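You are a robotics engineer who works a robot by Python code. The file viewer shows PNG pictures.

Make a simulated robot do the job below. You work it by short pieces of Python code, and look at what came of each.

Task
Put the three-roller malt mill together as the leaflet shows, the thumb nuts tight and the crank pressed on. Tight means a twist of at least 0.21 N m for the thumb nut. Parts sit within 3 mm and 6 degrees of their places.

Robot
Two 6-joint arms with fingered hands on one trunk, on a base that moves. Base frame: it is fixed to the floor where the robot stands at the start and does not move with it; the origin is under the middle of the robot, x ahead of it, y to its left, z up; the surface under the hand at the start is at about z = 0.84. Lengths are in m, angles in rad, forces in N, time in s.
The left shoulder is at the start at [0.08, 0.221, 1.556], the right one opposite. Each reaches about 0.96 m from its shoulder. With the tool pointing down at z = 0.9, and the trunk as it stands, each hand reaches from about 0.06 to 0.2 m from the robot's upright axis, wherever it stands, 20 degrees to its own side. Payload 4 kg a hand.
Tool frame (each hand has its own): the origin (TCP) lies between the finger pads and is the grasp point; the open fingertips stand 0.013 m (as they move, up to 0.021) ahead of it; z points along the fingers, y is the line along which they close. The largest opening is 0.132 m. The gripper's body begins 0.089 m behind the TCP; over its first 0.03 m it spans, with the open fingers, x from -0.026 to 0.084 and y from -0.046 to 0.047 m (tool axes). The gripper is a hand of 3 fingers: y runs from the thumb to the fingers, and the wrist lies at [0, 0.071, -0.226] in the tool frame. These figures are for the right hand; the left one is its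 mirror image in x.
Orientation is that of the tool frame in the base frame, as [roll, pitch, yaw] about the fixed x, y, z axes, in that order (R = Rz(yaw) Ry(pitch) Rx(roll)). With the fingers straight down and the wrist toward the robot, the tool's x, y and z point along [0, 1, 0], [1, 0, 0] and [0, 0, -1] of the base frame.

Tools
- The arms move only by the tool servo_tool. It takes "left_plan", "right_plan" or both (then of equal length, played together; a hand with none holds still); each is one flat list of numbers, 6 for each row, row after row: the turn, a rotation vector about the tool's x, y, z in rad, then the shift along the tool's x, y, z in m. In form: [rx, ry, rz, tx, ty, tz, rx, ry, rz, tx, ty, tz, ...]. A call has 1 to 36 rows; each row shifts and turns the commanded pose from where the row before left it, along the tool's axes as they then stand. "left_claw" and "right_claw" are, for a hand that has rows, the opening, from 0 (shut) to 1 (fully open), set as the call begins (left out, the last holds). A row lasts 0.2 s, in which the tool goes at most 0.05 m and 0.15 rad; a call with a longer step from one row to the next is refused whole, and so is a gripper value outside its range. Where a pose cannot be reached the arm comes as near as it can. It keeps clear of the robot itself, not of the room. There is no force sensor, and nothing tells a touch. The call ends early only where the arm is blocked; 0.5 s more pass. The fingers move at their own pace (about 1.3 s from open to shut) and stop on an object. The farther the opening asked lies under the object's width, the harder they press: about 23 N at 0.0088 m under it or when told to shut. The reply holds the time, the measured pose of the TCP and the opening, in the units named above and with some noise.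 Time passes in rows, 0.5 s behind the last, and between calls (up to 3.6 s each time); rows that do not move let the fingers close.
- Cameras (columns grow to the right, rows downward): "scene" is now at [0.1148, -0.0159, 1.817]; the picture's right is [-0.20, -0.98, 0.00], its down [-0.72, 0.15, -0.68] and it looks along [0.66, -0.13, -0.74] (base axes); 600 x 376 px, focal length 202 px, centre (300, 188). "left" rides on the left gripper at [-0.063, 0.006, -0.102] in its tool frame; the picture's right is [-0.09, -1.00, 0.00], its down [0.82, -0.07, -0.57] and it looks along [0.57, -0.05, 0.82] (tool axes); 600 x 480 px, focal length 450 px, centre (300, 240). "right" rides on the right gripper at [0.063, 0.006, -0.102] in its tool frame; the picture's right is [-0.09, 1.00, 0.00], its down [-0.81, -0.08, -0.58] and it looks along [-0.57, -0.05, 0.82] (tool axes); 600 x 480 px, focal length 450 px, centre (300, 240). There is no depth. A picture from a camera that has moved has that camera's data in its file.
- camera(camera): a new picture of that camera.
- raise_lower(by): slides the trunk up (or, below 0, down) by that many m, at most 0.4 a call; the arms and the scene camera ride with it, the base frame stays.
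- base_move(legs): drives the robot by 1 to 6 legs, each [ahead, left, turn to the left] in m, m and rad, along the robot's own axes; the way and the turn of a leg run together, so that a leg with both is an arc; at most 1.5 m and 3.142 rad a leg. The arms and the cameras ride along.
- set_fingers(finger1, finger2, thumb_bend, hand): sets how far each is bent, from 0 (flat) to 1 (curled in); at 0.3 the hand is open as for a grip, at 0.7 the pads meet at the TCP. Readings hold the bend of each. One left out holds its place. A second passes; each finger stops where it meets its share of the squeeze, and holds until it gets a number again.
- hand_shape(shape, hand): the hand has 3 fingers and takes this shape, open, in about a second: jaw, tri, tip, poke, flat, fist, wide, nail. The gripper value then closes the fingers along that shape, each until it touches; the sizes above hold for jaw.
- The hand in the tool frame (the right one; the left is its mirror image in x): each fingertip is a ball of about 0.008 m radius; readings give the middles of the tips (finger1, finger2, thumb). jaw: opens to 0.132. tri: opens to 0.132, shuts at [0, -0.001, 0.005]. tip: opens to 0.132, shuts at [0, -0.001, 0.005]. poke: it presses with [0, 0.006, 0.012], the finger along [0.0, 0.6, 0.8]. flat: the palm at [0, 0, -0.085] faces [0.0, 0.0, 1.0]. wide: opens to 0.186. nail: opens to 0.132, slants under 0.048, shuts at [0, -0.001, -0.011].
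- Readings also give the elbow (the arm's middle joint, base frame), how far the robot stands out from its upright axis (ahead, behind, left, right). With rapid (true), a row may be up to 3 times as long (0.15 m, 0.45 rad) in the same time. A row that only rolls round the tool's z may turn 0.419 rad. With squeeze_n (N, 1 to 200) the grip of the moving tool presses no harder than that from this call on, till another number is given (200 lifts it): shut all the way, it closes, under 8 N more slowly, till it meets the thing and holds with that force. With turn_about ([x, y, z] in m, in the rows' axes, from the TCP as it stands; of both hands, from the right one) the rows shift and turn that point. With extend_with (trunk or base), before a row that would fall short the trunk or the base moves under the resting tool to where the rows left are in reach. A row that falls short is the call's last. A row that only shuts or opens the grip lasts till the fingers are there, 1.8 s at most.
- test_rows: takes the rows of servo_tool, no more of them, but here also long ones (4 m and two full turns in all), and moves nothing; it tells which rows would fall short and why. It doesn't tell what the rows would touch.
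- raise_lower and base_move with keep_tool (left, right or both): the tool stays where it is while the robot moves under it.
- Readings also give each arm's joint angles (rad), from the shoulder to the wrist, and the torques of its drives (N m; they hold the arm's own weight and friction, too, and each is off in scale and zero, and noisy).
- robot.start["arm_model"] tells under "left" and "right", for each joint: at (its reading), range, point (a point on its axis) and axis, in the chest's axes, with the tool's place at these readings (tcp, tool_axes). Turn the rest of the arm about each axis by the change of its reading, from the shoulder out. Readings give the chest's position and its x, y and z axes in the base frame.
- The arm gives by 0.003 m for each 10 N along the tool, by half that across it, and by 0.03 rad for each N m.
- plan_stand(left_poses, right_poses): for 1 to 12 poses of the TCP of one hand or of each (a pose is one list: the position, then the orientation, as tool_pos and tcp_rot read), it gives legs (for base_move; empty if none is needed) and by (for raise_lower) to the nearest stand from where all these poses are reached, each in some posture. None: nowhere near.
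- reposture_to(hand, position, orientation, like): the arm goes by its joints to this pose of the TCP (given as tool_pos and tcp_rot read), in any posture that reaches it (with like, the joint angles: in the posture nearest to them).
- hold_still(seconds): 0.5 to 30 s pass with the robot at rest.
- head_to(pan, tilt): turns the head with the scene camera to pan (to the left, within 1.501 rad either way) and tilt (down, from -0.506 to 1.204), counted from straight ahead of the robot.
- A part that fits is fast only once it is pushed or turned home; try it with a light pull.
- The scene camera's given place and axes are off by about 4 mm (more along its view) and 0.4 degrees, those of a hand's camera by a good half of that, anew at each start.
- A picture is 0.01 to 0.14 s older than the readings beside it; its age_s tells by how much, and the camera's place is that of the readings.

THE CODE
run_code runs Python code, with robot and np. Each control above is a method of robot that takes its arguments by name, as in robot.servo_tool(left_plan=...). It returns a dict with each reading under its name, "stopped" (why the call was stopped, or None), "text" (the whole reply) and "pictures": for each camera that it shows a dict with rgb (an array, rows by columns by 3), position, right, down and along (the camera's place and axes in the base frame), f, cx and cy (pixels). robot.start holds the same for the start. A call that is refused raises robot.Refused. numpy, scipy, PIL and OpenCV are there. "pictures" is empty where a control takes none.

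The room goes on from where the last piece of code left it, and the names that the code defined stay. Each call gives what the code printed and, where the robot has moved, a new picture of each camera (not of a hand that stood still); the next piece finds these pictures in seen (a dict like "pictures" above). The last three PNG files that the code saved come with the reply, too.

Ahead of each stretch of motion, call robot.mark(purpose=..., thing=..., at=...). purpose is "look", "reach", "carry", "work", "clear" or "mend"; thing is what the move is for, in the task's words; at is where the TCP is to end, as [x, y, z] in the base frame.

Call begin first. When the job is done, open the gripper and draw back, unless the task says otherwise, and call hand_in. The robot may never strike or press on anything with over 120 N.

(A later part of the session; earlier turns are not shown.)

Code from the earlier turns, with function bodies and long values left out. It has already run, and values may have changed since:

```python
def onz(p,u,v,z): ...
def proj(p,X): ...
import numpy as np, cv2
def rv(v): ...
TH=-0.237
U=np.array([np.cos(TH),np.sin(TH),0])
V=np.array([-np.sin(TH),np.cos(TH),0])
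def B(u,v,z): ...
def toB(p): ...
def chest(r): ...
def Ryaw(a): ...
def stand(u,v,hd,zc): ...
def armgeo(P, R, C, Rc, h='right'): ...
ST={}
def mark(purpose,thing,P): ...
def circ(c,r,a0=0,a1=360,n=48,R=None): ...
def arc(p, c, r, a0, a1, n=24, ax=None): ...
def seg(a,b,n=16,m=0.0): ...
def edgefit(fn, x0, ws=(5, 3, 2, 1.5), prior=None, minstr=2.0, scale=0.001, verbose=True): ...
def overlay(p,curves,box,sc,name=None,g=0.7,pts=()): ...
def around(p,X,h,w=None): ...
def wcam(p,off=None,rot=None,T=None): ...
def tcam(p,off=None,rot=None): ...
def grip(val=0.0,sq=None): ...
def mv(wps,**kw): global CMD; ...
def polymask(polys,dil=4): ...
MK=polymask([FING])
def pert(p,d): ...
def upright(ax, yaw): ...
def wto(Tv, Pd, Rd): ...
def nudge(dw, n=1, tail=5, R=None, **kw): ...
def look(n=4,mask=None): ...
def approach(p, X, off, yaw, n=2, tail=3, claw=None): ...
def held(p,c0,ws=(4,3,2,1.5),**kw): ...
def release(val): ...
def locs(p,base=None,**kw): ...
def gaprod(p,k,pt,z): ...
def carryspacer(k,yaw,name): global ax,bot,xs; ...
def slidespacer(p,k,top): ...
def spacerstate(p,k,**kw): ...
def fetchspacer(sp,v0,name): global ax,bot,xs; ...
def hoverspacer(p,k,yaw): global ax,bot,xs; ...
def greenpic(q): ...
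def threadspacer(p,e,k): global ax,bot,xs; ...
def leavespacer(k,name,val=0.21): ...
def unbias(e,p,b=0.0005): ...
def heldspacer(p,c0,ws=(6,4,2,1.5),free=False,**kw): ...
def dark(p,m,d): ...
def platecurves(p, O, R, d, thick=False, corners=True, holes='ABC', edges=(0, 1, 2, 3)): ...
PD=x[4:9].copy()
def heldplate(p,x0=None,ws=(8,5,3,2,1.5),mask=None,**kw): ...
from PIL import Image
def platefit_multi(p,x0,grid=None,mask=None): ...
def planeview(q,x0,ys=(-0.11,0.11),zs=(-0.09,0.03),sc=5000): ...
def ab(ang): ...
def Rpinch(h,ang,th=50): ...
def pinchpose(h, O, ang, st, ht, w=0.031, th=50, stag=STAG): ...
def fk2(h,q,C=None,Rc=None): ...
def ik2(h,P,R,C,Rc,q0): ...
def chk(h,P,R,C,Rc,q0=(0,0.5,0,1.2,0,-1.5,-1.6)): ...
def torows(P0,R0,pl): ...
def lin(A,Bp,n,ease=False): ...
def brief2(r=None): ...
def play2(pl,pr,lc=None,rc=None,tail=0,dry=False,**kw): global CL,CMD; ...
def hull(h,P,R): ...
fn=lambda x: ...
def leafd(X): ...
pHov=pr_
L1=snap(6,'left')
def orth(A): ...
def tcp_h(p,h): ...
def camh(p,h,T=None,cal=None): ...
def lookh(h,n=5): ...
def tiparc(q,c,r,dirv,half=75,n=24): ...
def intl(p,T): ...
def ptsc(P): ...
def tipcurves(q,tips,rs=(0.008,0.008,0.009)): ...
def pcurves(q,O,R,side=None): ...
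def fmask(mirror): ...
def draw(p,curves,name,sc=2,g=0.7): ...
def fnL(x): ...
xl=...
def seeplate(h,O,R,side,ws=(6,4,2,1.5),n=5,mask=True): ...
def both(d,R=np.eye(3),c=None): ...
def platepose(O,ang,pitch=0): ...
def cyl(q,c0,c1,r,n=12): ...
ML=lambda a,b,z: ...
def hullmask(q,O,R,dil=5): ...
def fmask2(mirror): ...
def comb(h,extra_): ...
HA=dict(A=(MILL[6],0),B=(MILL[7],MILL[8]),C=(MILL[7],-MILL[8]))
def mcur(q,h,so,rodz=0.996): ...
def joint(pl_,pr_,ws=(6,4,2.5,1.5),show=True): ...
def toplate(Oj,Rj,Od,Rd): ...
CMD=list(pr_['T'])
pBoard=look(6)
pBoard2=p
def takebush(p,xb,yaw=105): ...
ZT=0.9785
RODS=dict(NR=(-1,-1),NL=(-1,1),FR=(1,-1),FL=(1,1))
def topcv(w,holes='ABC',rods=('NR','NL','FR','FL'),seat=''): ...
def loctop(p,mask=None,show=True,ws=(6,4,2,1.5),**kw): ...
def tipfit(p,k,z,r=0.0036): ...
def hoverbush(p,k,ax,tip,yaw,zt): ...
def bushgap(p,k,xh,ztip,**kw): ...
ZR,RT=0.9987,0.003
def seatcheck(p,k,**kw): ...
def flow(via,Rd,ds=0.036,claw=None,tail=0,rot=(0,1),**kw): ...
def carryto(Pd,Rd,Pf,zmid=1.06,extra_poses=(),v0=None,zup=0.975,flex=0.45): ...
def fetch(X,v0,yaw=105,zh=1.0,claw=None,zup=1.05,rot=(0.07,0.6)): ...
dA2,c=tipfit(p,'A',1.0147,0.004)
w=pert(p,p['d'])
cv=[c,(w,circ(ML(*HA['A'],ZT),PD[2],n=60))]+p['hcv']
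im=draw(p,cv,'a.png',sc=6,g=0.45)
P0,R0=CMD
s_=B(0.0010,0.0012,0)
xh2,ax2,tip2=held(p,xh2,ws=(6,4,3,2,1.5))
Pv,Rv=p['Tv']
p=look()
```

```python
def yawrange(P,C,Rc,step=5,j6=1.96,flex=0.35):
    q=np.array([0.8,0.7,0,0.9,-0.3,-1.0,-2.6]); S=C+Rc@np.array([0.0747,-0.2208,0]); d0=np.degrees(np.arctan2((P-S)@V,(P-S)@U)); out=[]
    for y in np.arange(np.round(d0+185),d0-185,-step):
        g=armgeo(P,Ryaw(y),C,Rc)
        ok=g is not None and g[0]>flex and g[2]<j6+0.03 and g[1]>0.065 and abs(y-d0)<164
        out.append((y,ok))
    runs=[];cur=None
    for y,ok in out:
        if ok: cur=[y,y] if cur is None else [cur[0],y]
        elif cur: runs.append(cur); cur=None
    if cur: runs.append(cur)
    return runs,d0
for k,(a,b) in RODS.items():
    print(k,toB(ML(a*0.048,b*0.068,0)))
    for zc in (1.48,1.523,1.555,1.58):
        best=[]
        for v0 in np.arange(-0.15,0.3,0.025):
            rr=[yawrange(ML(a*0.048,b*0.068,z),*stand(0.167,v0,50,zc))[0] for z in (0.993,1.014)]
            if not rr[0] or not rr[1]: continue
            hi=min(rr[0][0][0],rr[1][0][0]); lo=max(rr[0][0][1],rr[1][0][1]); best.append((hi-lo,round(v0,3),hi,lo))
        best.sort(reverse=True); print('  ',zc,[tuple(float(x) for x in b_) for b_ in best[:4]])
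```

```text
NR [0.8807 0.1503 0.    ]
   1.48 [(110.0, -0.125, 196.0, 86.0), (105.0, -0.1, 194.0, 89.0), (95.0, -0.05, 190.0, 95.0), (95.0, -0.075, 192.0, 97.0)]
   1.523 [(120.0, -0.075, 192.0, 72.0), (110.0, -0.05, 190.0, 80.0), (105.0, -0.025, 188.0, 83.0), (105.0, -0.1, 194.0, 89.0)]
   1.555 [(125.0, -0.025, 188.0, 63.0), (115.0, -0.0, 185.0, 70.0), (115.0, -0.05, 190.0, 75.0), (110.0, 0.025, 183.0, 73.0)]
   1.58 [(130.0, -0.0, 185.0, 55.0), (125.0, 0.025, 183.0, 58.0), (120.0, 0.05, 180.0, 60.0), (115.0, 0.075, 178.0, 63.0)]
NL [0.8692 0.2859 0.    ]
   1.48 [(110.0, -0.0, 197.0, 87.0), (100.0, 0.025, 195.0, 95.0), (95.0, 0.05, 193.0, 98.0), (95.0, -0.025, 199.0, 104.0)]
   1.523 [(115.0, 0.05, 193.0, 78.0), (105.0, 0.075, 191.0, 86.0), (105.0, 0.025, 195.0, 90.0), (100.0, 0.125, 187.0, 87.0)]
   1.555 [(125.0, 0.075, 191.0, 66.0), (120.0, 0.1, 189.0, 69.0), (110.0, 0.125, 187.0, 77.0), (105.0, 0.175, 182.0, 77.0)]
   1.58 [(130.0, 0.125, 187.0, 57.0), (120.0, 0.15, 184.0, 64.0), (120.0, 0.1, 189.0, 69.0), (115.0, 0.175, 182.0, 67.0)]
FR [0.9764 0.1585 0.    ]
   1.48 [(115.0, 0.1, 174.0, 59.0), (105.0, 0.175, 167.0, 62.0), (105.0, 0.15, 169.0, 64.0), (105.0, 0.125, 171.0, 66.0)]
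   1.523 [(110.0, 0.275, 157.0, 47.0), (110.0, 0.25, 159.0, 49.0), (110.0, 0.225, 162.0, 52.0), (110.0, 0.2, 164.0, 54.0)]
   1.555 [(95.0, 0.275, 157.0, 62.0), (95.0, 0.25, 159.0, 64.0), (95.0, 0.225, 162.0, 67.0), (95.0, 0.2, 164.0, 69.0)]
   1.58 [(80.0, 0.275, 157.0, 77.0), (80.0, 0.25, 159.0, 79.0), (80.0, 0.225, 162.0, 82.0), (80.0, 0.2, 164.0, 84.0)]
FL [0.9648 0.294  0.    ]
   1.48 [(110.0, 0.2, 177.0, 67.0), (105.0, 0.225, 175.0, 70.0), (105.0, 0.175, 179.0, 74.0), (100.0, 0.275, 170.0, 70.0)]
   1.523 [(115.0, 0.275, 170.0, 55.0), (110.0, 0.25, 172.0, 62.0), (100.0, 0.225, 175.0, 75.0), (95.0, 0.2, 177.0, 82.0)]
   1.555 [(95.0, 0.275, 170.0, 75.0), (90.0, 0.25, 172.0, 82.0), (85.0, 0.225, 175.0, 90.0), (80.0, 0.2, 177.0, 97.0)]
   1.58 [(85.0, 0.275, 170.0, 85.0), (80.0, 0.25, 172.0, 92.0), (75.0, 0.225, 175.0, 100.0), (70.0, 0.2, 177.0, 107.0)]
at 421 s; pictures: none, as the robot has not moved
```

```python
def ncurves(w,c,ph,N,R=np.eye(3),low=True,hole=True,n=5):
    # N: circumradius, hole radius, height ; R: columns x,y,up
    o=[]; an=ph+np.radians(np.arange(13)*30); vs=c+N[0]*(np.cos(an)[:,None]*R[:,0]+np.sin(an)[:,None]*R[:,1]); e=w['position']-c; e=e-R[:,2]*(e@R[:,2]); e/=np.linalg.norm(e)
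    Ps=[];Ts=[]
    for i in range(12):
        a,t_=seg(vs[i],vs[i+1],n,0.15); Ps.append(a); Ts.append(t_)
    o.append((w,(np.vstack(Ps),np.vstack(Ts))))
    if hole: o.append((w,circ(c,N[1],n=24,R=R)))
    if low: o.append((w,arc(w,c-R[:,2]*N[2],N[0]*0.985,-55,55,16,R[:,2])))
    return o
NM=np.array([0.0156,0.0048,0.012])
views=[wcam(pBoard),wcam(pBoard2),camh(L1,'left',(L1['T'][0]+xl[6:9],L1['T'][1])),camh(pHov,'right',pHov['T'])]
for v_ in views: v_.pop('mask',None)
NU={'n1':B(0.797,-0.438,0.869),'n2':B(0.817,-0.533,0.869),'n3':B(0.7226,-0.551,0.869),'n4':B(0.916,-0.406,0.869)}
crops=[]
for k,vs_ in (('n2',(0,1,2,3)),('n1',(0,1)),('n4',(0,1))):
    c=NU[k].copy(); c[:2]=onz(views[0],*{'n2':(76,53),'n1':(236,44),'n4':(267,217)}[k],0.869)[:2]; best=None
    for ph in (0,10,20):
        def fn(x):
            o=[]
            for j,i in enumerate(vs_): o+=ncurves(views[i],x[:3]+x[7+3*j:10+3*j],x[3]*50,NM+x[4:7])
            return o
        x=edgefit(fn,np.r_[c,np.radians(ph)/50,np.zeros(3+3*len(vs_))],ws=(8,5,3,2,1.5),prior=lambda x:np.r_[x[7:]/0.001,(x[2]-0.869)/0.002]*0.7,verbose=True)
        print(k,toB(x[:3]),'phase bench %.1f'%((np.degrees(x[3]*50-TH))%30),(NM+x[4:7])*1000)
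    for j,i in enumerate(vs_):
        cc=proj(views[i],x[:3]).astype(int); im=draw(views[i],fn(x)[3*j:3*j+3],'a.png',sc=4,g=0.5); im=np.pad(im,((200,200),(200,200),(0,0))); crops.append(im[cc[1]*4+40:cc[1]*4+360,cc[0]*4+40:cc[0]*4+360])
Image.fromarray(np.vstack([np.hstack(crops[:4]),np.hstack(crops[4:8])])).save('b.png')
```

```text
edgefit n 400 med|r| 0.28 p90 0.67 sd(mm) [0.59 0.63 0.75 0.31 0.06 0.05 0.11 0.53 0.48 0.61 0.52 0.48 0.65 0.52 0.63 0.55 0.6  0.61 0.53]
n2 [ 0.818  -0.5329  0.8697] phase bench 16.6 [15.0796  4.4059  8.7846]
edgefit n 400 med|r| 0.27 p90 0.59 sd(mm) [0.6  0.62 0.75 0.31 0.05 0.05 0.1  0.54 0.48 0.61 0.52 0.48 0.64 0.53 0.63 0.54 0.6  0.61 0.53]
n2 [ 0.8181 -0.5329  0.8697] phase bench 24.6 [15.0967  4.4013  8.7527]
edgefit n 400 med|r| 0.27 p90 0.64 sd(mm) [0.61 0.62 0.76 0.31 0.06 0.05 0.11 0.55 0.48 0.63 0.54 0.48 0.64 0.54 0.63 0.55 0.61 0.61 0.54]
n2 [ 0.8181 -0.5329  0.8697] phase bench 29.7 [15.0758  4.4066  8.8113]
edgefit n 200 med|r| 0.25 p90 0.65 sd(mm) [0.9  0.55 1.43 0.37 0.09 0.06 0.52 0.85 0.51 0.64 0.85 0.51 0.64]
n1 [ 0.7978 -0.4391  0.869 ] phase bench 15.1 [14.9969  4.7248 10.7818]
edgefit n 200 med|r| 0.25 p90 0.66 sd(mm) [0.89 0.55 1.43 0.36 0.09 0.06 0.52 0.84 0.51 0.63 0.84 0.51 0.64]
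n1 [ 0.7978 -0.4391  0.869 ] phase bench 20.2 [14.9789  4.7174 10.817 ]
edgefit n 200 med|r| 0.28 p90 0.57 sd(mm) [0.91 0.55 1.43 0.43 0.09 0.06 0.54 0.85 0.51 0.64 0.85 0.51 0.64]
n1 [ 0.7978 -0.4391  0.869 ] phase bench 7.4 [15.0158  4.7199 10.6381]
edgefit n 200 med|r| 0.21 p90 0.52 sd(mm) [1.25 0.54 1.43 0.52 0.1  0.07 0.24 0.82 0.51 0.67 0.82 0.51 0.68]
n4 [ 0.917  -0.4044  0.869 ] phase bench 16.2 [15.0035  4.3121  9.155 ]
edgefit n 200 med|r| 0.21 p90 0.50 sd(mm) [1.26 0.54 1.43 0.55 0.09 0.07 0.24 0.83 0.51 0.66 0.83 0.51 0.66]
n4 [ 0.917  -0.4044  0.869 ] phase bench 21.3 [14.9947  4.3079  9.1527]
edgefit n 200 med|r| 0.19 p90 0.58 sd(mm) [1.24 0.54 1.43 0.52 0.1  0.07 0.24 0.8  0.51 0.68 0.8  0.51 0.68]
n4 [ 0.9169 -0.4044  0.869 ] phase bench 2.9 [15.0272  4.2959  9.0711]
at 421 s; pictures: b.png
```

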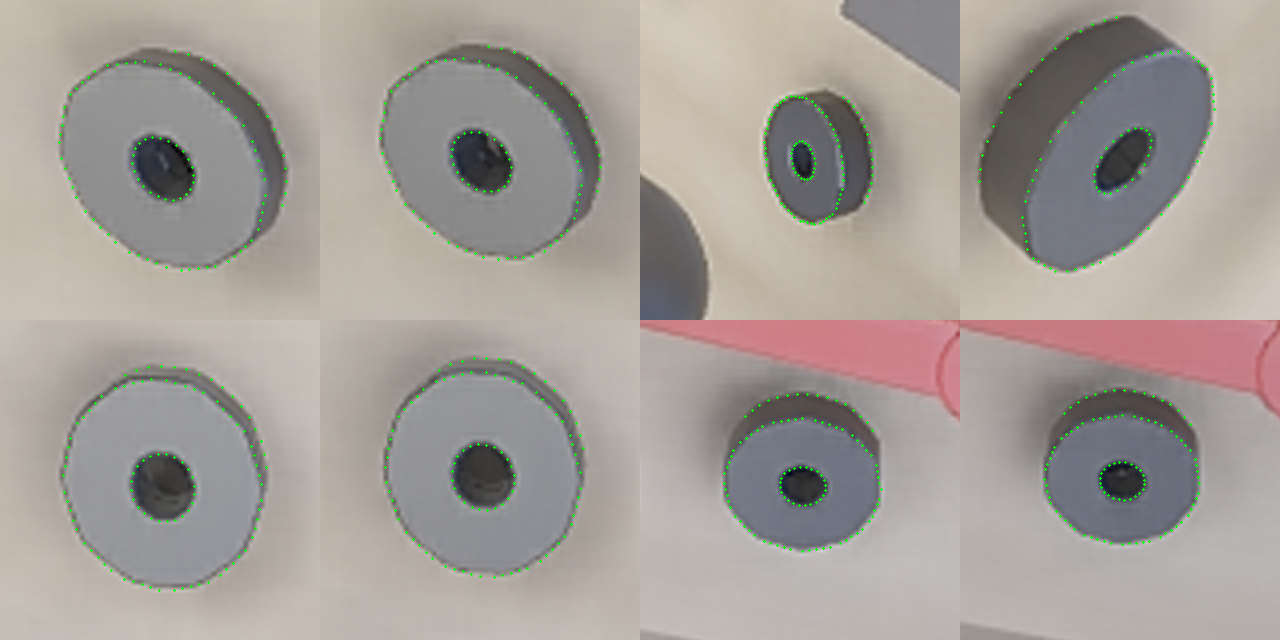

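```python
NM=np.array([0.0151,0.0044,0.0088])
NU={'n1':B(0.7978,-0.4391,0.8695),'n2':B(0.8181,-0.5329,0.8695),'n3':B(0.7226,-0.551,0.8695),'n4':B(0.917,-0.4044,0.8695)}
from scipy.ndimage import map_coordinates
def edgescore(cv):
    s=0;n=0
    for w,(P_,T_) in cv:
        g=np.asarray(w['rgb'],float).mean(2); u=proj(w,P_); t_=proj(w,P_+T_*1e-4)-u; t_/=np.linalg.norm(t_,axis=1)[:,None]; nn=np.c_[-t_[:,1],t_[:,0]]
        f=lambda k:map_coordinates(g,[(u+k*nn)[:,1]-0.5,(u+k*nn)[:,0]-0.5],order=1,mode='nearest'); s+=np.abs(f(0.6)-f(-0.6)).sum(); n+=len(u)
    return s/n
def seenut(p,c0,mask=None,show=True,ws=(10,6,4,2,1.5),fixz=None):
    w=wcam(p); w.pop('mask',None)
    if mask is not None: w['mask']=mask
    cc=lambda x:x if fixz is None else np.r_[x[:2],fixz]
    ph=0.0; x=edgefit(lambda x:ncurves(w,cc(x),ph,NM*[0.99,1,1]),c0 if fixz is None else c0[:2],ws=ws,verbose=False)
    for it in range(2):
        phs=np.radians(np.arange(0,30,1.0)); sc=[edgescore(ncurves(w,cc(x),a,NM,low=False,hole=False,n=7)) for a in phs]; ph=phs[int(np.argmax(sc))]
        x=edgefit(lambda x:ncurves(w,cc(x),ph,NM),x,ws=(3,2,1.5),verbose=it==1)
    x=cc(x); P,R=p['T']; t=R.T@(x-P); print('nut',toB(x),'corner at bench %.0f'%(np.degrees(ph-TH)%30),'contrast %.1f/%.1f'%(max(sc),min(sc)),'in tool mm',t*1000)
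    if show: overlay(w,ncurves(w,x,ph,NM),around(w,x,70),6,'a.png',g=0.5)
    return x,t,np.degrees(ph-TH)%30
X=NU['n1']; b0=toB(CMD[0]); bx=toB(X)
mark('reach','thumb nut',X)
flow([b0,[b0[0],b0[1],1.04],[0.897,b0[1]-0.08,1.05],[0.89,-0.17,1.04],[bx[0]+0.01,bx[1]+0.04,0.975],[bx[0],bx[1],0.902]],Ryaw(105),claw=0.35,tail=2,rot=(0.08,0.9))
p=look(); xn,tn,ph=seenut(p,X)
```

```text
rows 25 leaflet clearance 0.133 min flex 0.79
t 427.3 stopped None TCP [ 0.7983 -0.4396  0.9022] yaw 104.9 z [-0.0014  0.0013] w 0.046 | base [ 0.1653 -0.0746] hd 50.3 zc 1.5225
  q [1.384, 0.188, 0.0, 1.398, -0.538, -1.121, -2.217] tau [-2.03, 9.91, -1.16, 7.16, -0.35, -0.01, 0.24]
edgefit n 100 med|r| 0.58 p90 1.38 sd(mm) [0.14 0.04 0.29]
nut [ 0.7978 -0.439   0.8704] corner at bench 13 contrast 31.2/23.7 in tool mm [-0.0197  0.5127 31.719 ]
at 427 s; pictures: scene, right, a.png
```

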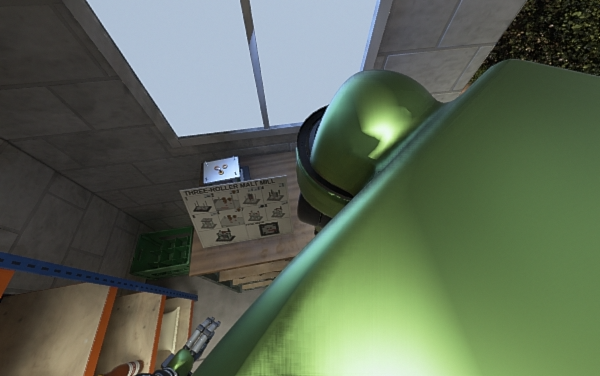

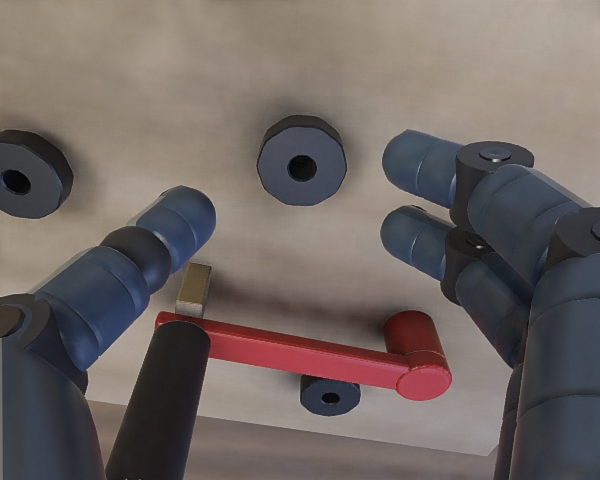

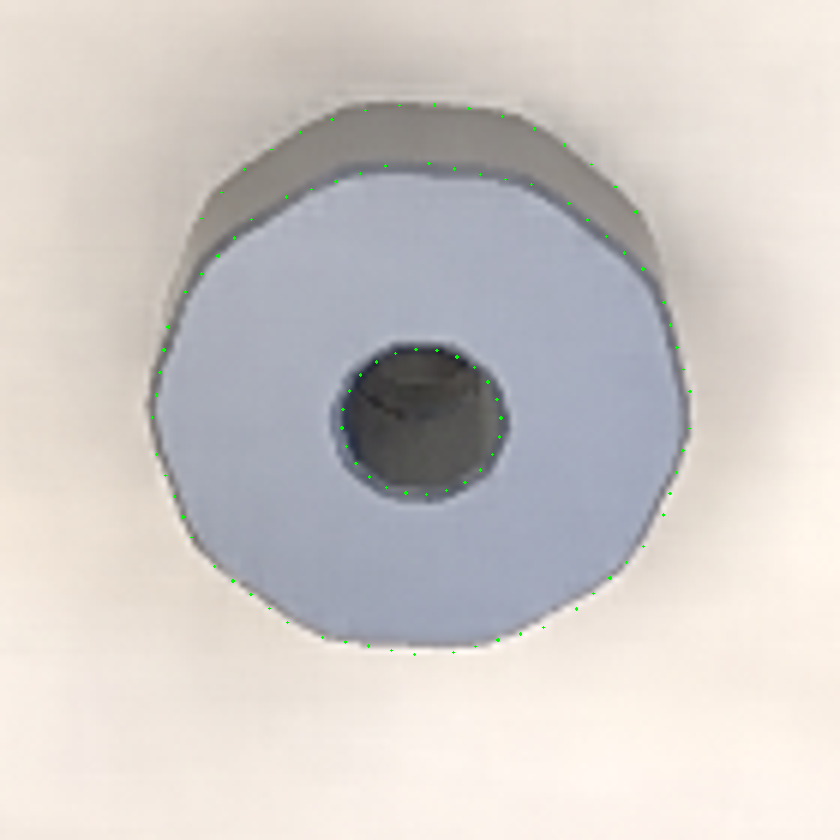

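```python
def ncurves(w,c,ph,N,R=np.eye(3),low=True,hole=True,n=6):
    o=[]; an=ph+np.radians(np.arange(11)*36); vs=c+N[0]*(np.cos(an)[:,None]*R[:,0]+np.sin(an)[:,None]*R[:,1]); e=w['position']-c; e=e-R[:,2]*(e@R[:,2]); e/=np.linalg.norm(e)
    sg=[seg(vs[i],vs[i+1],n,0.12) for i in range(10)]
    o.append((w,(np.vstack([s_[0] for s_ in sg]),np.vstack([s_[1] for s_ in sg]))))
    if hole: o.append((w,circ(c,N[1],n=24,R=R)))
    if low:
        P_=np.vstack([s_[0] for s_ in sg]); T_=np.vstack([s_[1] for s_ in sg]); k=((P_-c)@e)>N[0]*0.5; idx=np.argsort(-((P_-c)@e))[:20]
        o.append((w,(c+(P_[idx]-c)*N[3]/N[0]-R[:,2]*N[2],T_[idx])))
    return o
def seenut(p,c0,mask=None,show=True,ws=(10,6,4,2,1.5),fixz=None,w=None,**kw):
    w=dict(wcam(p) if w is None else w); w.pop('mask',None)
    if mask is not None: w['mask']=mask
    cc=lambda x:x if fixz is None else np.r_[x[:2],fixz]
    ph=0.0; x=edgefit(lambda x:ncurves(w,cc(x),ph,NM,**kw),c0 if fixz is None else c0[:2],ws=ws,verbose=False)
    for it in range(2):
        phs=np.radians(np.arange(0,36,1.0)); sc=[edgescore(ncurves(w,cc(x),a,NM,low=False,hole=False,n=7)) for a in phs]; ph=phs[int(np.argmax(sc))]
        x=edgefit(lambda x:ncurves(w,cc(x),ph,NM,**kw),x,ws=(3,2,1.5),verbose=it==1)
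    x=cc(x); P,R=p['T']; t=R.T@(x-P); fl=(np.degrees(ph-TH)+18)%36
    print('nut',toB(x),'flat at bench %.0f'%fl,'contrast %.1f/%.1f'%(max(sc),min(sc)),'in tool mm',t*1000)
    if show: overlay(w,ncurves(w,x,ph,NM,**kw),around(w,x,70),6,'a.png',g=0.5)
    p['ncv']=ncurves(w,x,ph,NM,**kw)
    return x,t,fl
NM=np.array([0.015,0.0048,0.0088,0.0152]); pN1=p
xn,tn,fl=seenut(p,X,show=False)
w=wcam(p); w.pop('mask',None); ph=np.radians(fl-18)+TH
y=edgefit(lambda y:ncurves(w,np.r_[y[:2],0.8700],ph,NM+y[2:]),np.r_[xn[:2],0,0,0,0],ws=(3,2,1.5)); print((NM+y[2:])*1000); NM=NM+y[2:]
xn,tn,fl=seenut(p,X)
```

```text
edgefit n 104 med|r| 0.31 p90 1.09 sd(mm) [0.14 0.04 0.28]
nut [ 0.7972 -0.4392  0.872 ] flat at bench 12 contrast 30.7/23.0 in tool mm [ 0.6816  0.5042 30.1584]
edgefit n 104 med|r| 0.29 p90 0.79 sd(mm) [0.04 0.03 0.04 0.04 0.51 0.15]
[15.106   4.8825 10.6483 15.2438]
edgefit n 104 med|r| 0.24 p90 0.78 sd(mm) [0.11 0.03 0.25]
nut [ 0.7982 -0.439   0.8699] flat at bench 8 contrast 33.9/22.3 in tool mm [-0.4231  0.4238 32.2706]
at 427 s; pictures: a.png
```

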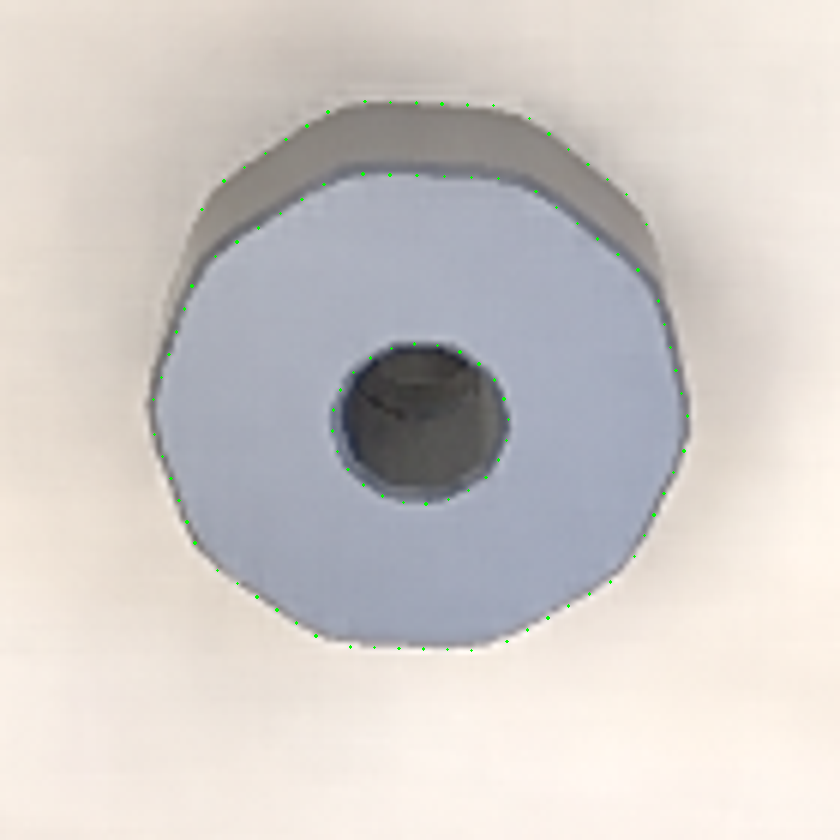

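```python
NOFF=np.array([0,0.0016,0.0008])
def heldnut(p,x0=None,ws=(5,3,2,1.5),mask=None,ph0=None):
    q=tcam(p); q.pop('mask',None); q['mask']=MKN if mask is None else mask
    Rt=lambda x:rv(np.array([x[3],x[4],0])*50)@np.diag([1.,-1,-1])
    x=np.r_[NOFF,0,0] if x0 is None else np.array(x0[:5]); ph=np.radians(0.0) if ph0 is None else ph0
    x=edgefit(lambda x:ncurves(q,x[:3],ph,NM,Rt(x)),x,ws=ws,verbose=False)
    phs=np.radians(np.arange(-18,18,1.0)); sc=[edgescore([(q,(c[1][0][k],c[1][1][k])) for c in ncurves(q,x[:3],a,NM,Rt(x),hole=False,n=7) for k in [q['mask'][tuple(np.clip(proj(q,c[1][0])[:,::-1].astype(int),0,[479,599]).T)]]]) for a in phs]; ph=phs[int(np.argmax(sc))]
    x=edgefit(lambda x:ncurves(q,x[:3],ph,NM,Rt(x)),x,ws=(3,2,1.5)); ax=Rt(x)[:,2]
    print('held nut top mm',x[:3]*1000,'tilt deg',np.degrees(ax[:2]),'flat off %.0f'%np.degrees(ph)); p['hcv']=ncurves(q,x[:3],ph,NM,Rt(x)); return x,ax,ph
def takenut(p,xn,fl,near=105,sq=12):
    yaw=fl+36*np.round((near-fl)/36); mark('reach','thumb nut',xn)
    approach(p,xn,NOFF,yaw)
    p=look(); x2,t2,f2=seenut(p,xn,show=False)
    if not (abs(t2[0])<0.0012 and abs(t2[1]-NOFF[1])<0.002 and abs(t2[2]-NOFF[2])<0.0016):
        approach(p,x2,NOFF,yaw); p=look(); x2,t2,f2=seenut(p,x2,show=False)
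    grip(0,sq)
    mark('carry','thumb nut',CMD[0]+[0,0,0.02])
    nudge((0,0,0.02),n=4,tail=0)
    return look()
p=takenut(p,xn,fl)
Image.fromarray((255*(np.clip(p['rgb'],0,255)/255)**0.5).astype(np.uint8)[100:320,180:440]).resize((1040,880),Image.BICUBIC).save('a.png')
```

```text
rows 6 leaflet clearance 0.236 min flex 1.33
t 428.5 stopped None TCP [ 0.7972 -0.441   0.8708] yaw 115.6 z [0.0012 0.0045] w 0.046 | base [ 0.1651 -0.0744] hd 50.3 zc 1.5225
  q [1.412, 0.178, 0.0, 1.319, -0.456, -0.937, -2.384] tau [-1.84, 9.69, -1.27, 7.05, -0.28, 0.19, 0.21]
edgefit n 104 med|r| 0.21 p90 0.72 sd(mm) [0.1  0.03 0.16]
nut [ 0.7985 -0.4385  0.8699] flat at bench 7 contrast 35.8/20.9 in tool mm [-1.9512  1.8946  1.22  ]
rows 5 leaflet clearance 0.237 min flex 1.33
t 429.6 stopped None TCP [ 0.799  -0.4381  0.8707] yaw 115.6 z [0.0002 0.0041] w 0.0457 | base [ 0.1649 -0.0745] hd 50.2 zc 1.5225
  q [1.405, 0.18, 0.0, 1.316, -0.459, -0.939, -2.375] tau [-1.93, 9.55, -1.16, 6.54, 0.0, 0.26, 0.33]
edgefit n 104 med|r| 0.27 p90 0.78 sd(mm) [0.09 0.03 0.17]
nut [ 0.7975 -0.4381  0.8693] flat at bench 5 contrast 32.6/20.3 in tool mm [0.9528 0.6131 1.0602]
t 430.5 stopped None TCP [ 0.7992 -0.4382  0.8708] yaw 115.7 z [ 0.0083 -0.0011] w 0.0281 | base [ 0.165  -0.0744] hd 50.3 zc 1.5225
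  q [1.405, 0.18, 0.0, 1.316, -0.463, -0.937, -2.374] tau [-2.03, 8.58, -1.39, 6.13, -0.02, -0.13, 0.24]
  tips [[0.012, 0.0219, 0.0052], [-0.0127, 0.0227, 0.0051], [0.0, -0.0245, 0.004]] [0.62, 0.61, 0.61]
t 431.7 stopped None TCP [ 0.8001 -0.4381  0.8902] yaw 115.5 z [-0.0056  0.0002] w 0.022 | base [ 0.1653 -0.0745] hd 50.3 zc 1.5225
  q [1.401, 0.175, 0.0, 1.379, -0.447, -0.998, -2.405] tau [-2.2, 9.82, -1.34, 7.04, -0.14, 0.14, 0.17]
at 432 s; pictures: scene, right, a.png
```

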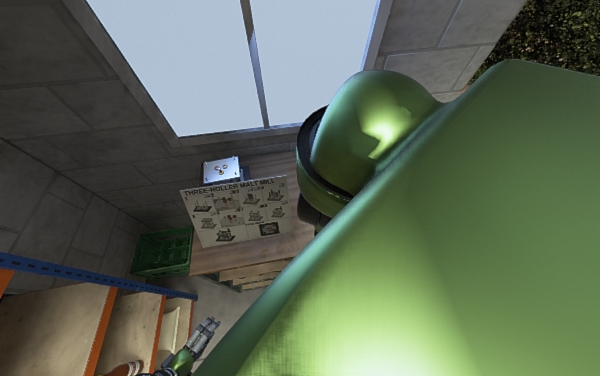

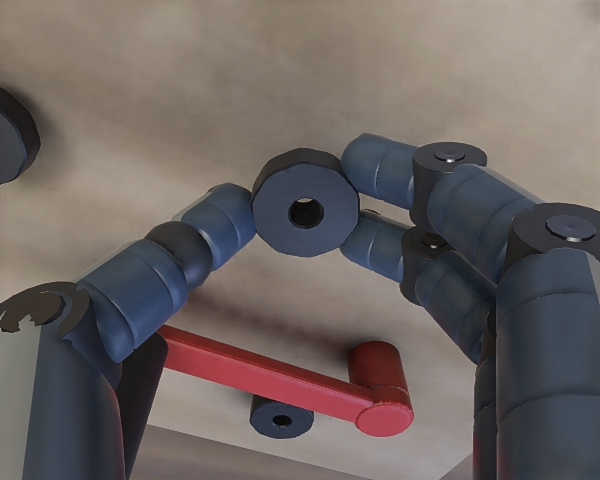

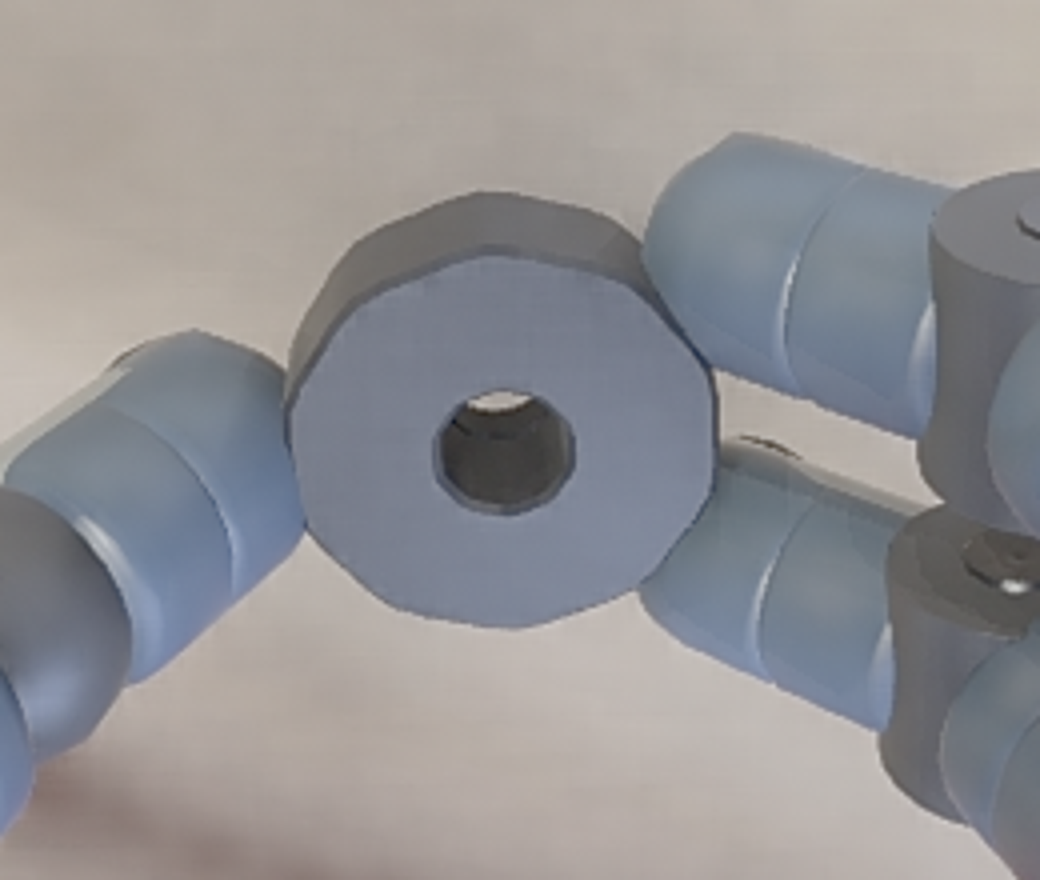

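```python
MKN=polymask([[(252,200),(225,178),(130,235),(60,285),(0,290),(0,480),(120,480),(110,365),(200,285),(254,238)],[(343,165),(362,130),(490,140),(600,195),(600,480),(475,480),(480,360),(400,290),(344,250),(362,225),(362,195)]],2)
xh,ax,ph=heldnut(p,ws=(8,5,3,2,1.5))
q=tcam(p); q.pop('mask',None); Rt=rv(np.array([xh[3],xh[4],0])*50)@np.diag([1.,-1,-1])
cv=p['hcv']+[(q,circ(xh[:3]-ax*h_,0.0044,n=40,R=Rt)) for h_ in (0.012,)]
overlay(q,cv,(240,130,380,275),6,'a.png',g=0.5); print(ST['r']['right_fingertips'])
for h_ in (0.010,0.011,0.012,0.013,0.014): print(h_,proj(q,xh[:3]-ax*h_+Rt@np.array([-0.0044,0,0])))
g=p['rgb'].astype(float).mean(2); print(np.round(g[194:208,305]))
```

```text
edgefit n 95 med|r| 0.53 p90 1.43 sd(mm) [0.16 0.04 0.28 0.   0.16]
held nut top mm [1.4935 1.4806 0.4626] tilt deg [1.0361 0.3988] flat off -16
[[0.0119, 0.0199, 0.0064], [-0.0122, 0.0179, 0.0054], [-0.0001, -0.0188, 0.004]]
0.01 [306.5337 209.5207]
0.011 [306.4728 207.8393]
0.012 [306.4126 206.1785]
0.013 [306.3532 204.538 ]
0.014 [306.2944 202.9175]
[ 68.  66.  62.  44. 103. 106. 105. 119.  32.   8.  14.  14.  14.  14.]
at 432 s; pictures: a.png
```

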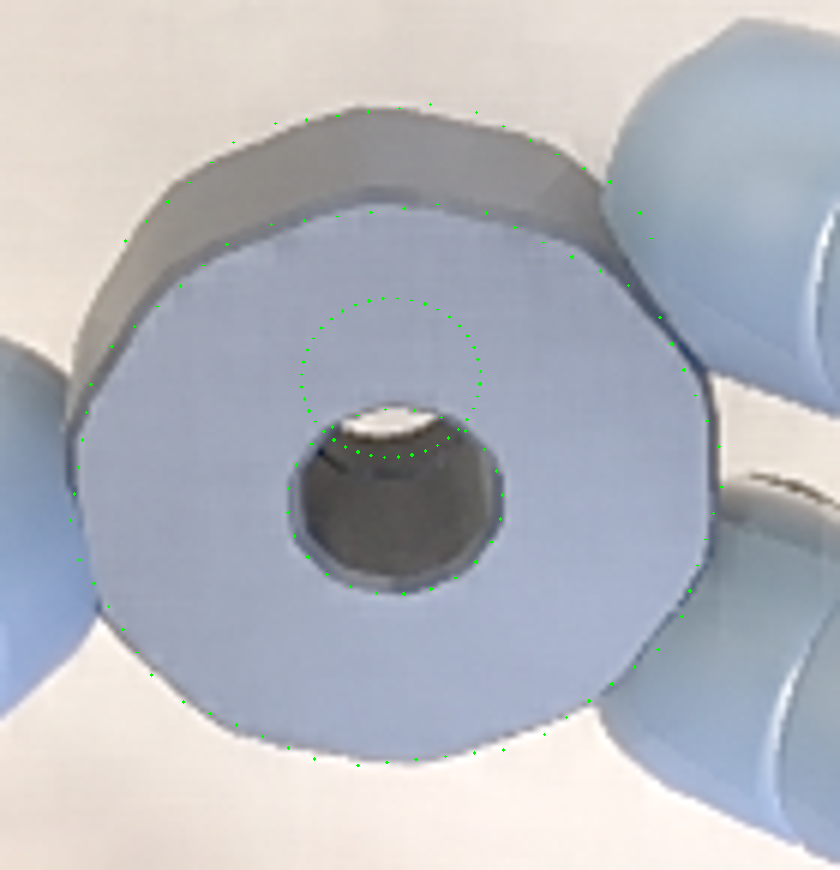

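```python
def inmask(q,P_): 
    u=np.clip(proj(q,P_)[:,::-1].astype(int),0,[479,599]); return q['mask'][u[:,0],u[:,1]]
def heldnut(p,x0=None,ws=(5,3,2,1.5),mask=None,ph0=None,hole=True):
    q=tcam(p); q.pop('mask',None); q['mask']=MKN if mask is None else mask
    Rt=lambda x:rv(np.array([x[3],x[4],0])*50)@np.diag([1.,-1,-1])
    x=np.r_[NOFF,0,0] if x0 is None else np.array(x0[:5]); ph=0.0 if ph0 is None else ph0
    pri=lambda x:x[3:5]*50/0.1
    for it in range(2):
        x=edgefit(lambda x:ncurves(q,x[:3],ph,NM,Rt(x),hole=hole),x,ws=ws if it==0 else (3,2,1.5),verbose=False,prior=pri)
        phs=np.radians(np.arange(-18,18,1.0)); sc=[]
        for a in phs:
            P_,T_=ncurves(q,x[:3],a,NM,Rt(x),hole=False,low=False,n=7)[0][1]; k=np.abs(P_[:,0]-x[0])>0.009; sc.append(edgescore([(q,(P_[k],T_[k]))]))
        ph=phs[int(np.argmax(sc))]
    x=edgefit(lambda x:ncurves(q,x[:3],ph,NM,Rt(x),hole=hole),x,ws=(3,2,1.5),prior=pri); ax=Rt(x)[:,2]
    print('held nut top mm',x[:3]*1000,'tilt deg',np.degrees(ax[:2]),'flat off %.0f'%np.degrees(ph),'contrast %.1f/%.1f'%(max(sc),min(sc))); p['hcv']=ncurves(q,x[:3],ph,NM,Rt(x),hole=hole); return x,ax,ph
xh,ax,ph=heldnut(p,ws=(8,5,3,2,1.5))
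overlay(q,p['hcv'],(240,130,380,275),6,'a.png',g=0.5)
RW={k:ML(a*0.048,b*0.068,ZR) for k,(a,b) in RODS.items()}
C,Rc=chest(ST['r']); qq=np.array([0.3,0.7,0,0.9,-0.3,-1.2,-2.6])
for y_ in (190,185,150,120,90,80,75):
    for z in (1.045,1.012,0.993): qq=chk('right',np.r_[RW['NR'][:2],z],Ryaw(y_),C,Rc,qq)
```

```text
edgefit n 95 med|r| 0.29 p90 0.80 sd(mm) [0.12 0.03 0.22 0.03 0.11]
held nut top mm [1.2251 1.4493 0.8655] tilt deg [0.9489 0.7149] flat off -1 contrast 33.5/17.6
   right [0.8807 0.1503 1.045 ] q [ 0.2738  0.4053  0.      1.5    -0.2855 -1.2678 -2.7186] err 0.0000 leaf 0.145 elbow [ 0.535  -0.052   1.1934] wrist [0.8112 0.1381 1.2707]
   right [0.8807 0.1503 1.012 ] q [ 0.2739  0.3886  0.      1.4281 -0.2945 -1.1828 -2.6918] err 0.0000 leaf 0.123 elbow [ 0.5305 -0.0552  1.1904] wrist [0.8112 0.1381 1.2377]
   right [0.8807 0.1503 0.993 ] q [ 0.274   0.3825  0.      1.3817 -0.3012 -1.1326 -2.675 ] err 0.0000 leaf 0.109 elbow [ 0.5288 -0.0563  1.1893] wrist [0.8112 0.1381 1.2187]
   right [0.8807 0.1503 1.045 ] q [ 0.2633  0.4129  0.      1.4882 -0.3443 -1.2922 -2.6255] err 0.0000 leaf 0.145 elbow [ 0.536  -0.049   1.1948] wrist [0.8104 0.1443 1.2707]
   right [0.8807 0.1503 1.012 ] q [ 0.2634  0.3965  0.      1.416  -0.3543 -1.2089 -2.5937] err 0.0000 leaf 0.123 elbow [ 0.5316 -0.0521  1.1918] wrist [0.8104 0.1443 1.2377]
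   right [0.8807 0.1503 0.993 ] q [ 0.2634  0.3907  0.      1.3693 -0.3618 -1.1597 -2.5739] err 0.0000 leaf 0.110 elbow [ 0.53   -0.0532  1.1908] wrist [0.8104 0.1443 1.2187]
   right [0.8807 0.1503 1.045 ] q [ 0.2116  0.5025  0.      1.3452 -0.641  -1.5519 -2.0399] err 0.0000 leaf 0.149 elbow [ 0.5528 -0.0237  1.2128] wrist [0.8196 0.1857 1.2706]
   right [0.8807 0.1503 1.012 ] q [ 0.2116  0.4903  0.      1.2684 -0.6439 -1.4805 -1.9865] err 0.0000 leaf 0.128 elbow [ 0.5498 -0.026   1.2102] wrist [0.8196 0.1857 1.2376]
   right [0.8807 0.1503 0.993 ] q [ 0.2117  0.4871  0.      1.2181 -0.6475 -1.4378 -1.9542] err 0.0000 leaf 0.114 elbow [ 0.549  -0.0266  1.2096] wrist [0.8196 0.1857 1.2186]
   right [0.8807 0.1503 1.045 ] q [ 0.2042  0.6132  0.      1.1592 -0.7177 -1.8224 -1.5906] err 0.0000 leaf 0.156 elbow [ 0.5776 -0.0019  1.2385] wrist [0.8455 0.2116 1.2706]
   right [0.8807 0.1503 1.012 ] q [ 0.2043  0.6079  0.      1.0723 -0.7044 -1.7524 -1.529 ] err 0.0000 leaf 0.135 elbow [ 0.5764 -0.0029  1.2372] wrist [0.8455 0.2116 1.2376]
   right [0.8807 0.1503 0.993 ] q [ 0.2043  0.6098  0.      1.0139 -0.6985 -1.7092 -1.4921] err 0.0000 leaf 0.123 elbow [ 0.5768 -0.0026  1.2376] wrist [0.8455 0.2116 1.2186]
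   right [0.8807 0.1503 1.045 ] q [ 0.2318  0.7708  0.      0.8548 -0.6099 -2.0071 -1.0942] err 0.0137 leaf 0.170 elbow [0.6149 0.0176 1.2808] wrist [0.8894 0.2243 1.2625]
   right [0.8807 0.1503 1.012 ] q [ 0.2277  0.7398  0.      0.839  -0.5934 -1.9789 -1.0505] err 0.0000 leaf 0.151 elbow [0.6082 0.0139 1.272 ] wrist [0.8808 0.221  1.2376]
   right [0.8807 0.1503 0.993 ] q [ 0.2278  0.7518  0.      0.7612 -0.5789 -1.9241 -1.0114] err 0.0000 leaf 0.142 elbow [0.6106 0.0157 1.2754] wrist [0.8808 0.221  1.2186]
   right [0.8807 0.1503 1.045 ] q [ 0.2444  0.9005  0.      0.5954 -0.5171 -2.0071 -0.874 ] err 0.0232 leaf 0.189 elbow [0.6404 0.0316 1.3203] wrist [0.9132 0.2318 1.2576]
   right [0.8807 0.1503 1.012 ] q [ 0.2418  0.8081  0.      0.7038 -0.5138 -2.0071 -0.866 ] err 0.0049 leaf 0.161 elbow [0.6238 0.0205 1.2918] wrist [0.8968 0.2219 1.2346]
   right [0.8807 0.1503 0.993 ] q [ 0.2409  0.8014  0.      0.6692 -0.5032 -1.9705 -0.8393] err 0.0000 leaf 0.150 elbow [0.6224 0.0198 1.2898] wrist [0.893  0.2199 1.2186]
   right [0.8807 0.1503 1.045 ] q [ 0.2503  0.9613  0.      0.477  -0.4657 -2.0071 -0.765 ] err 0.0243 leaf 0.200 elbow [0.651 0.037 1.34 ] wrist [0.9216 0.2331 1.258 ]
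   right [0.8807 0.1503 1.012 ] q [ 0.2493  0.855   0.      0.61   -0.4656 -2.0071 -0.7659] err 0.0078 leaf 0.168 elbow [0.6336 0.0248 1.306 ] wrist [0.9056 0.2224 1.2329]
   right [0.8807 0.1503 0.993 ] q [ 0.2482  0.8264  0.      0.6219 -0.4595 -1.9874 -0.7513] err 0.0000 leaf 0.155 elbow [0.6283 0.0214 1.2973] wrist [0.899  0.2186 1.2186]
at 432 s; pictures: a.png
```

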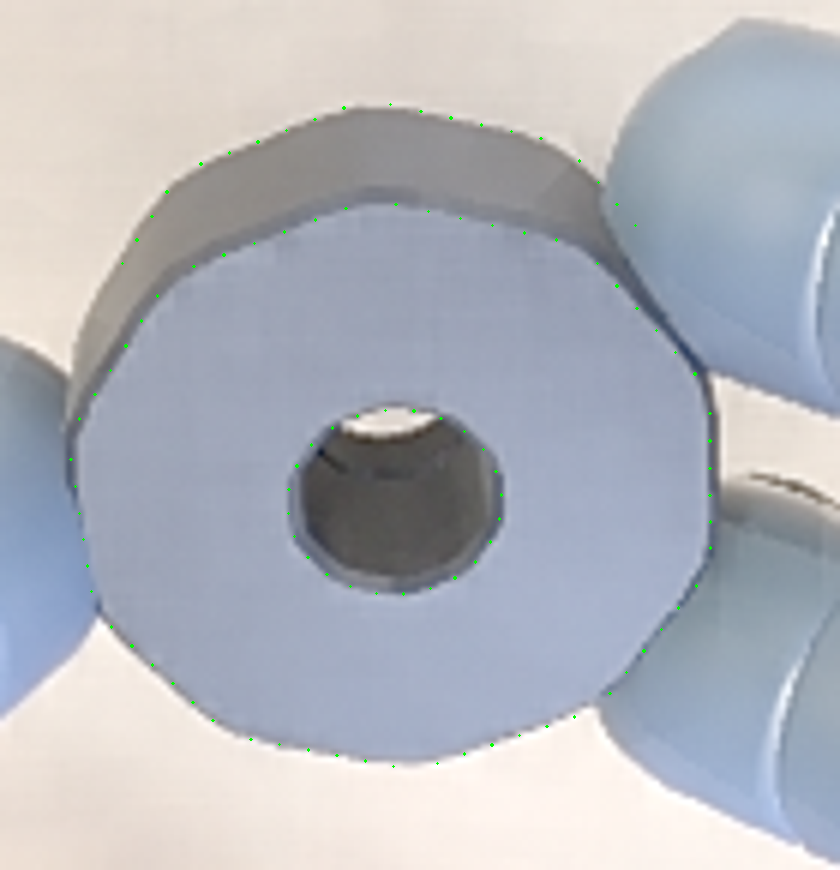

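```python
NH=0.014
YHI=200
def nutpose(k,xh,ax,yaw,zb):
    Rd=upright(ax,yaw); return np.r_[RW[k][:2],zb]-Rd@(xh[:3]-ax*NH),Rd
Pd,Rd=nutpose('NR',xh,ax,YHI,ZR+0.018); b0=toB(CMD[0]); bd=toB(Pd)
mark('carry','thumb nut',Pd-[0,0,0.02])
flow([b0,[b0[0]+0.005,b0[1]+0.02,0.96],[0.885,-0.2,1.04],[0.885,0.05,1.045],bd],Rd,rot=(0.3,1),tail=2)
p=look(); xh,ax,ph=heldnut(p,xh); loctop(p,mask=MKN&MK,holes='',seat='ABC',rods=('NL','FR','FL','NR'))
Pv,Rv=p['Tv']; e=toB(RW['NR']-(Pv+Rv@(xh[:3]-ax*NH))); print('gap',e*1000,'axis',np.degrees(toB(Rv@ax)[:2]))
```

```text
rows 22 leaflet clearance 0.138 min flex 1.48
t 436.6 stopped None TCP [0.882  0.1516 1.0324] yaw -160.4 z [-0.0068 -0.0184] w 0.022 | base [ 0.165  -0.0727] hd 50.3 zc 1.5225
  q [0.293, 0.391, 0.0, 1.491, -0.175, -1.216, -2.902] tau [-1.68, 13.17, -1.29, 7.24, -0.01, 0.43, 0.26]
edgefit n 95 med|r| 0.22 p90 0.54 sd(mm) [0.1  0.03 0.18 0.13 0.1 ]
held nut top mm [1.0173 0.6334 1.3263] tilt deg [1.5309 1.6737] flat off -2 contrast 54.3/26.1
edgefit n 131 med|r| 0.19 p90 0.74 sd(mm) [0.14 0.06 0.22 0.4  0.54 0.27]
locate d(mm,bench) [-2.5183  0.6534 -1.1402] rot [0.0007 0.0007 0.0032]
gap [  1.2803  -1.372  -16.9949] axis [-0.6587 -0.9414]
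at 437 s; pictures: scene, right, a.png
```

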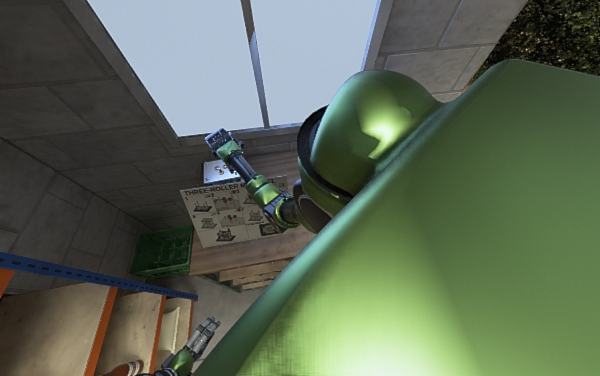

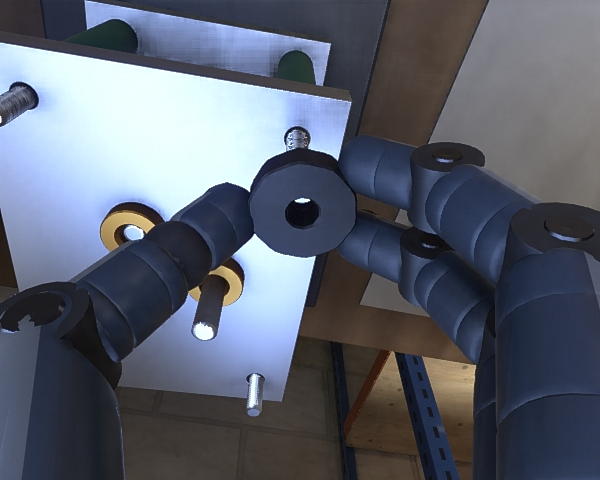

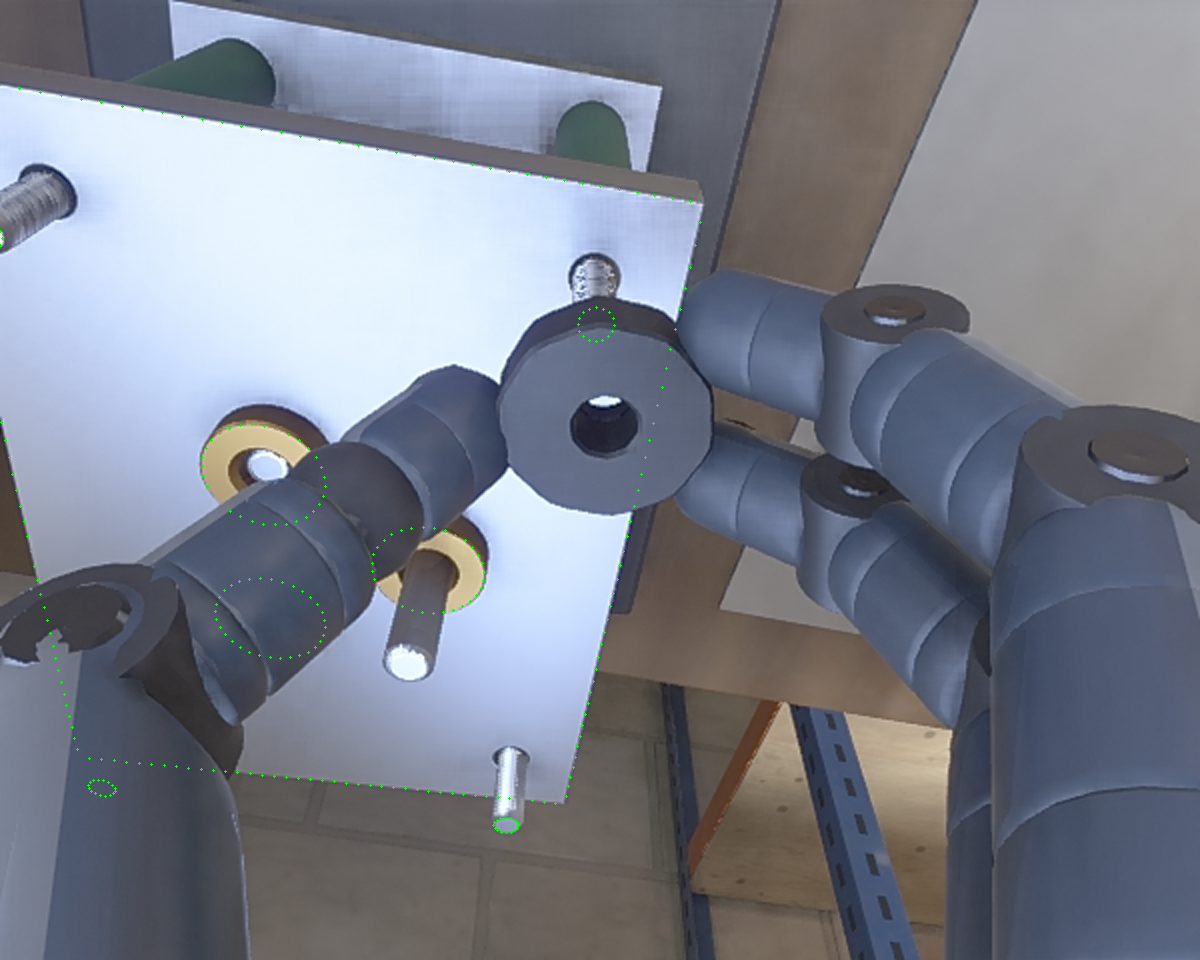

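```python
def nutstate(p,k,xh,show=True,**kw):
    xh,ax,ph=heldnut(p,xh,hole=kw.pop('hole',True)); kw.setdefault('seat','ABC'); kw.setdefault('rods',tuple(x for x in RODS if x!=k and x not in DONE))
    loctop(p,mask=MKN&MK&MKNUT,holes='',show=False,**kw); Pv,Rv=p['Tv']; bt=Pv+Rv@(xh[:3]-ax*NH)
    print('nut bottom vs rod end',toB(bt-RW[k])*1000,'above plate %.1f'%((bt[2]-ZT)*1000),'axis',np.degrees(toB(Rv@ax)[:2]),'cmd-read',toB(CMD[0]-p['T'][0])*1000)
    if show: draw(p,p['cv']+p['hcv'],'a.png',g=0.55)
    return xh,ax,ph,bt
DONE=[]; MKNUT=polymask([[(248,200),(265,155),(305,143),(345,160),(362,200),(350,250),(305,262),(255,245)]],3)
Pd,Rd=nutpose('NR',xh,ax,YHI,ZR+0.002); P1,R1=wto(p['Tv'],Pd,Rd)
mark('work','thumb nut',P1-[0,0,0.006])
mv([(P1+[0,0,0.005],R1,0.006),(P1,R1,0.003),(P1-[0,0,0.006],R1,0.0016)],tail=1,check=False)
p=look(); xh,ax,ph,bt=nutstate(p,'NR',xh)
```

```text
t 439.0 stopped None TCP [0.884  0.1507 1.0127] yaw -160.1 z [-0.0207 -0.0384] w 0.022 | base [ 0.1645 -0.0728] hd 50.3 zc 1.5226
  q [0.295, 0.398, 0.0, 1.424, -0.178, -1.178, -2.906] tau [-1.66, 11.98, -1.2, 6.12, 0.06, 0.04, 0.24]
edgefit n 95 med|r| 0.22 p90 0.53 sd(mm) [0.1  0.03 0.18 0.13 0.1 ]
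held nut top mm [1.3268 0.6403 0.4975] tilt deg [2.6913 1.9592] flat off -2 contrast 60.1/29.0
edgefit n 124 med|r| 0.20 p90 0.65 sd(mm) [0.14 0.07 0.25 0.53 0.72 0.31]
locate d(mm,bench) [-2.6953  0.2186 -1.2536] rot [0.0041 0.0057 0.0046]
nut bottom vs rod end [ 0.4832 -0.4721 -2.6283] above plate 17.6 axis [ 0.4616 -1.2545] cmd-read [-1.0426  0.0584 -1.2533]
at 439 s; pictures: scene, right, a.png
```

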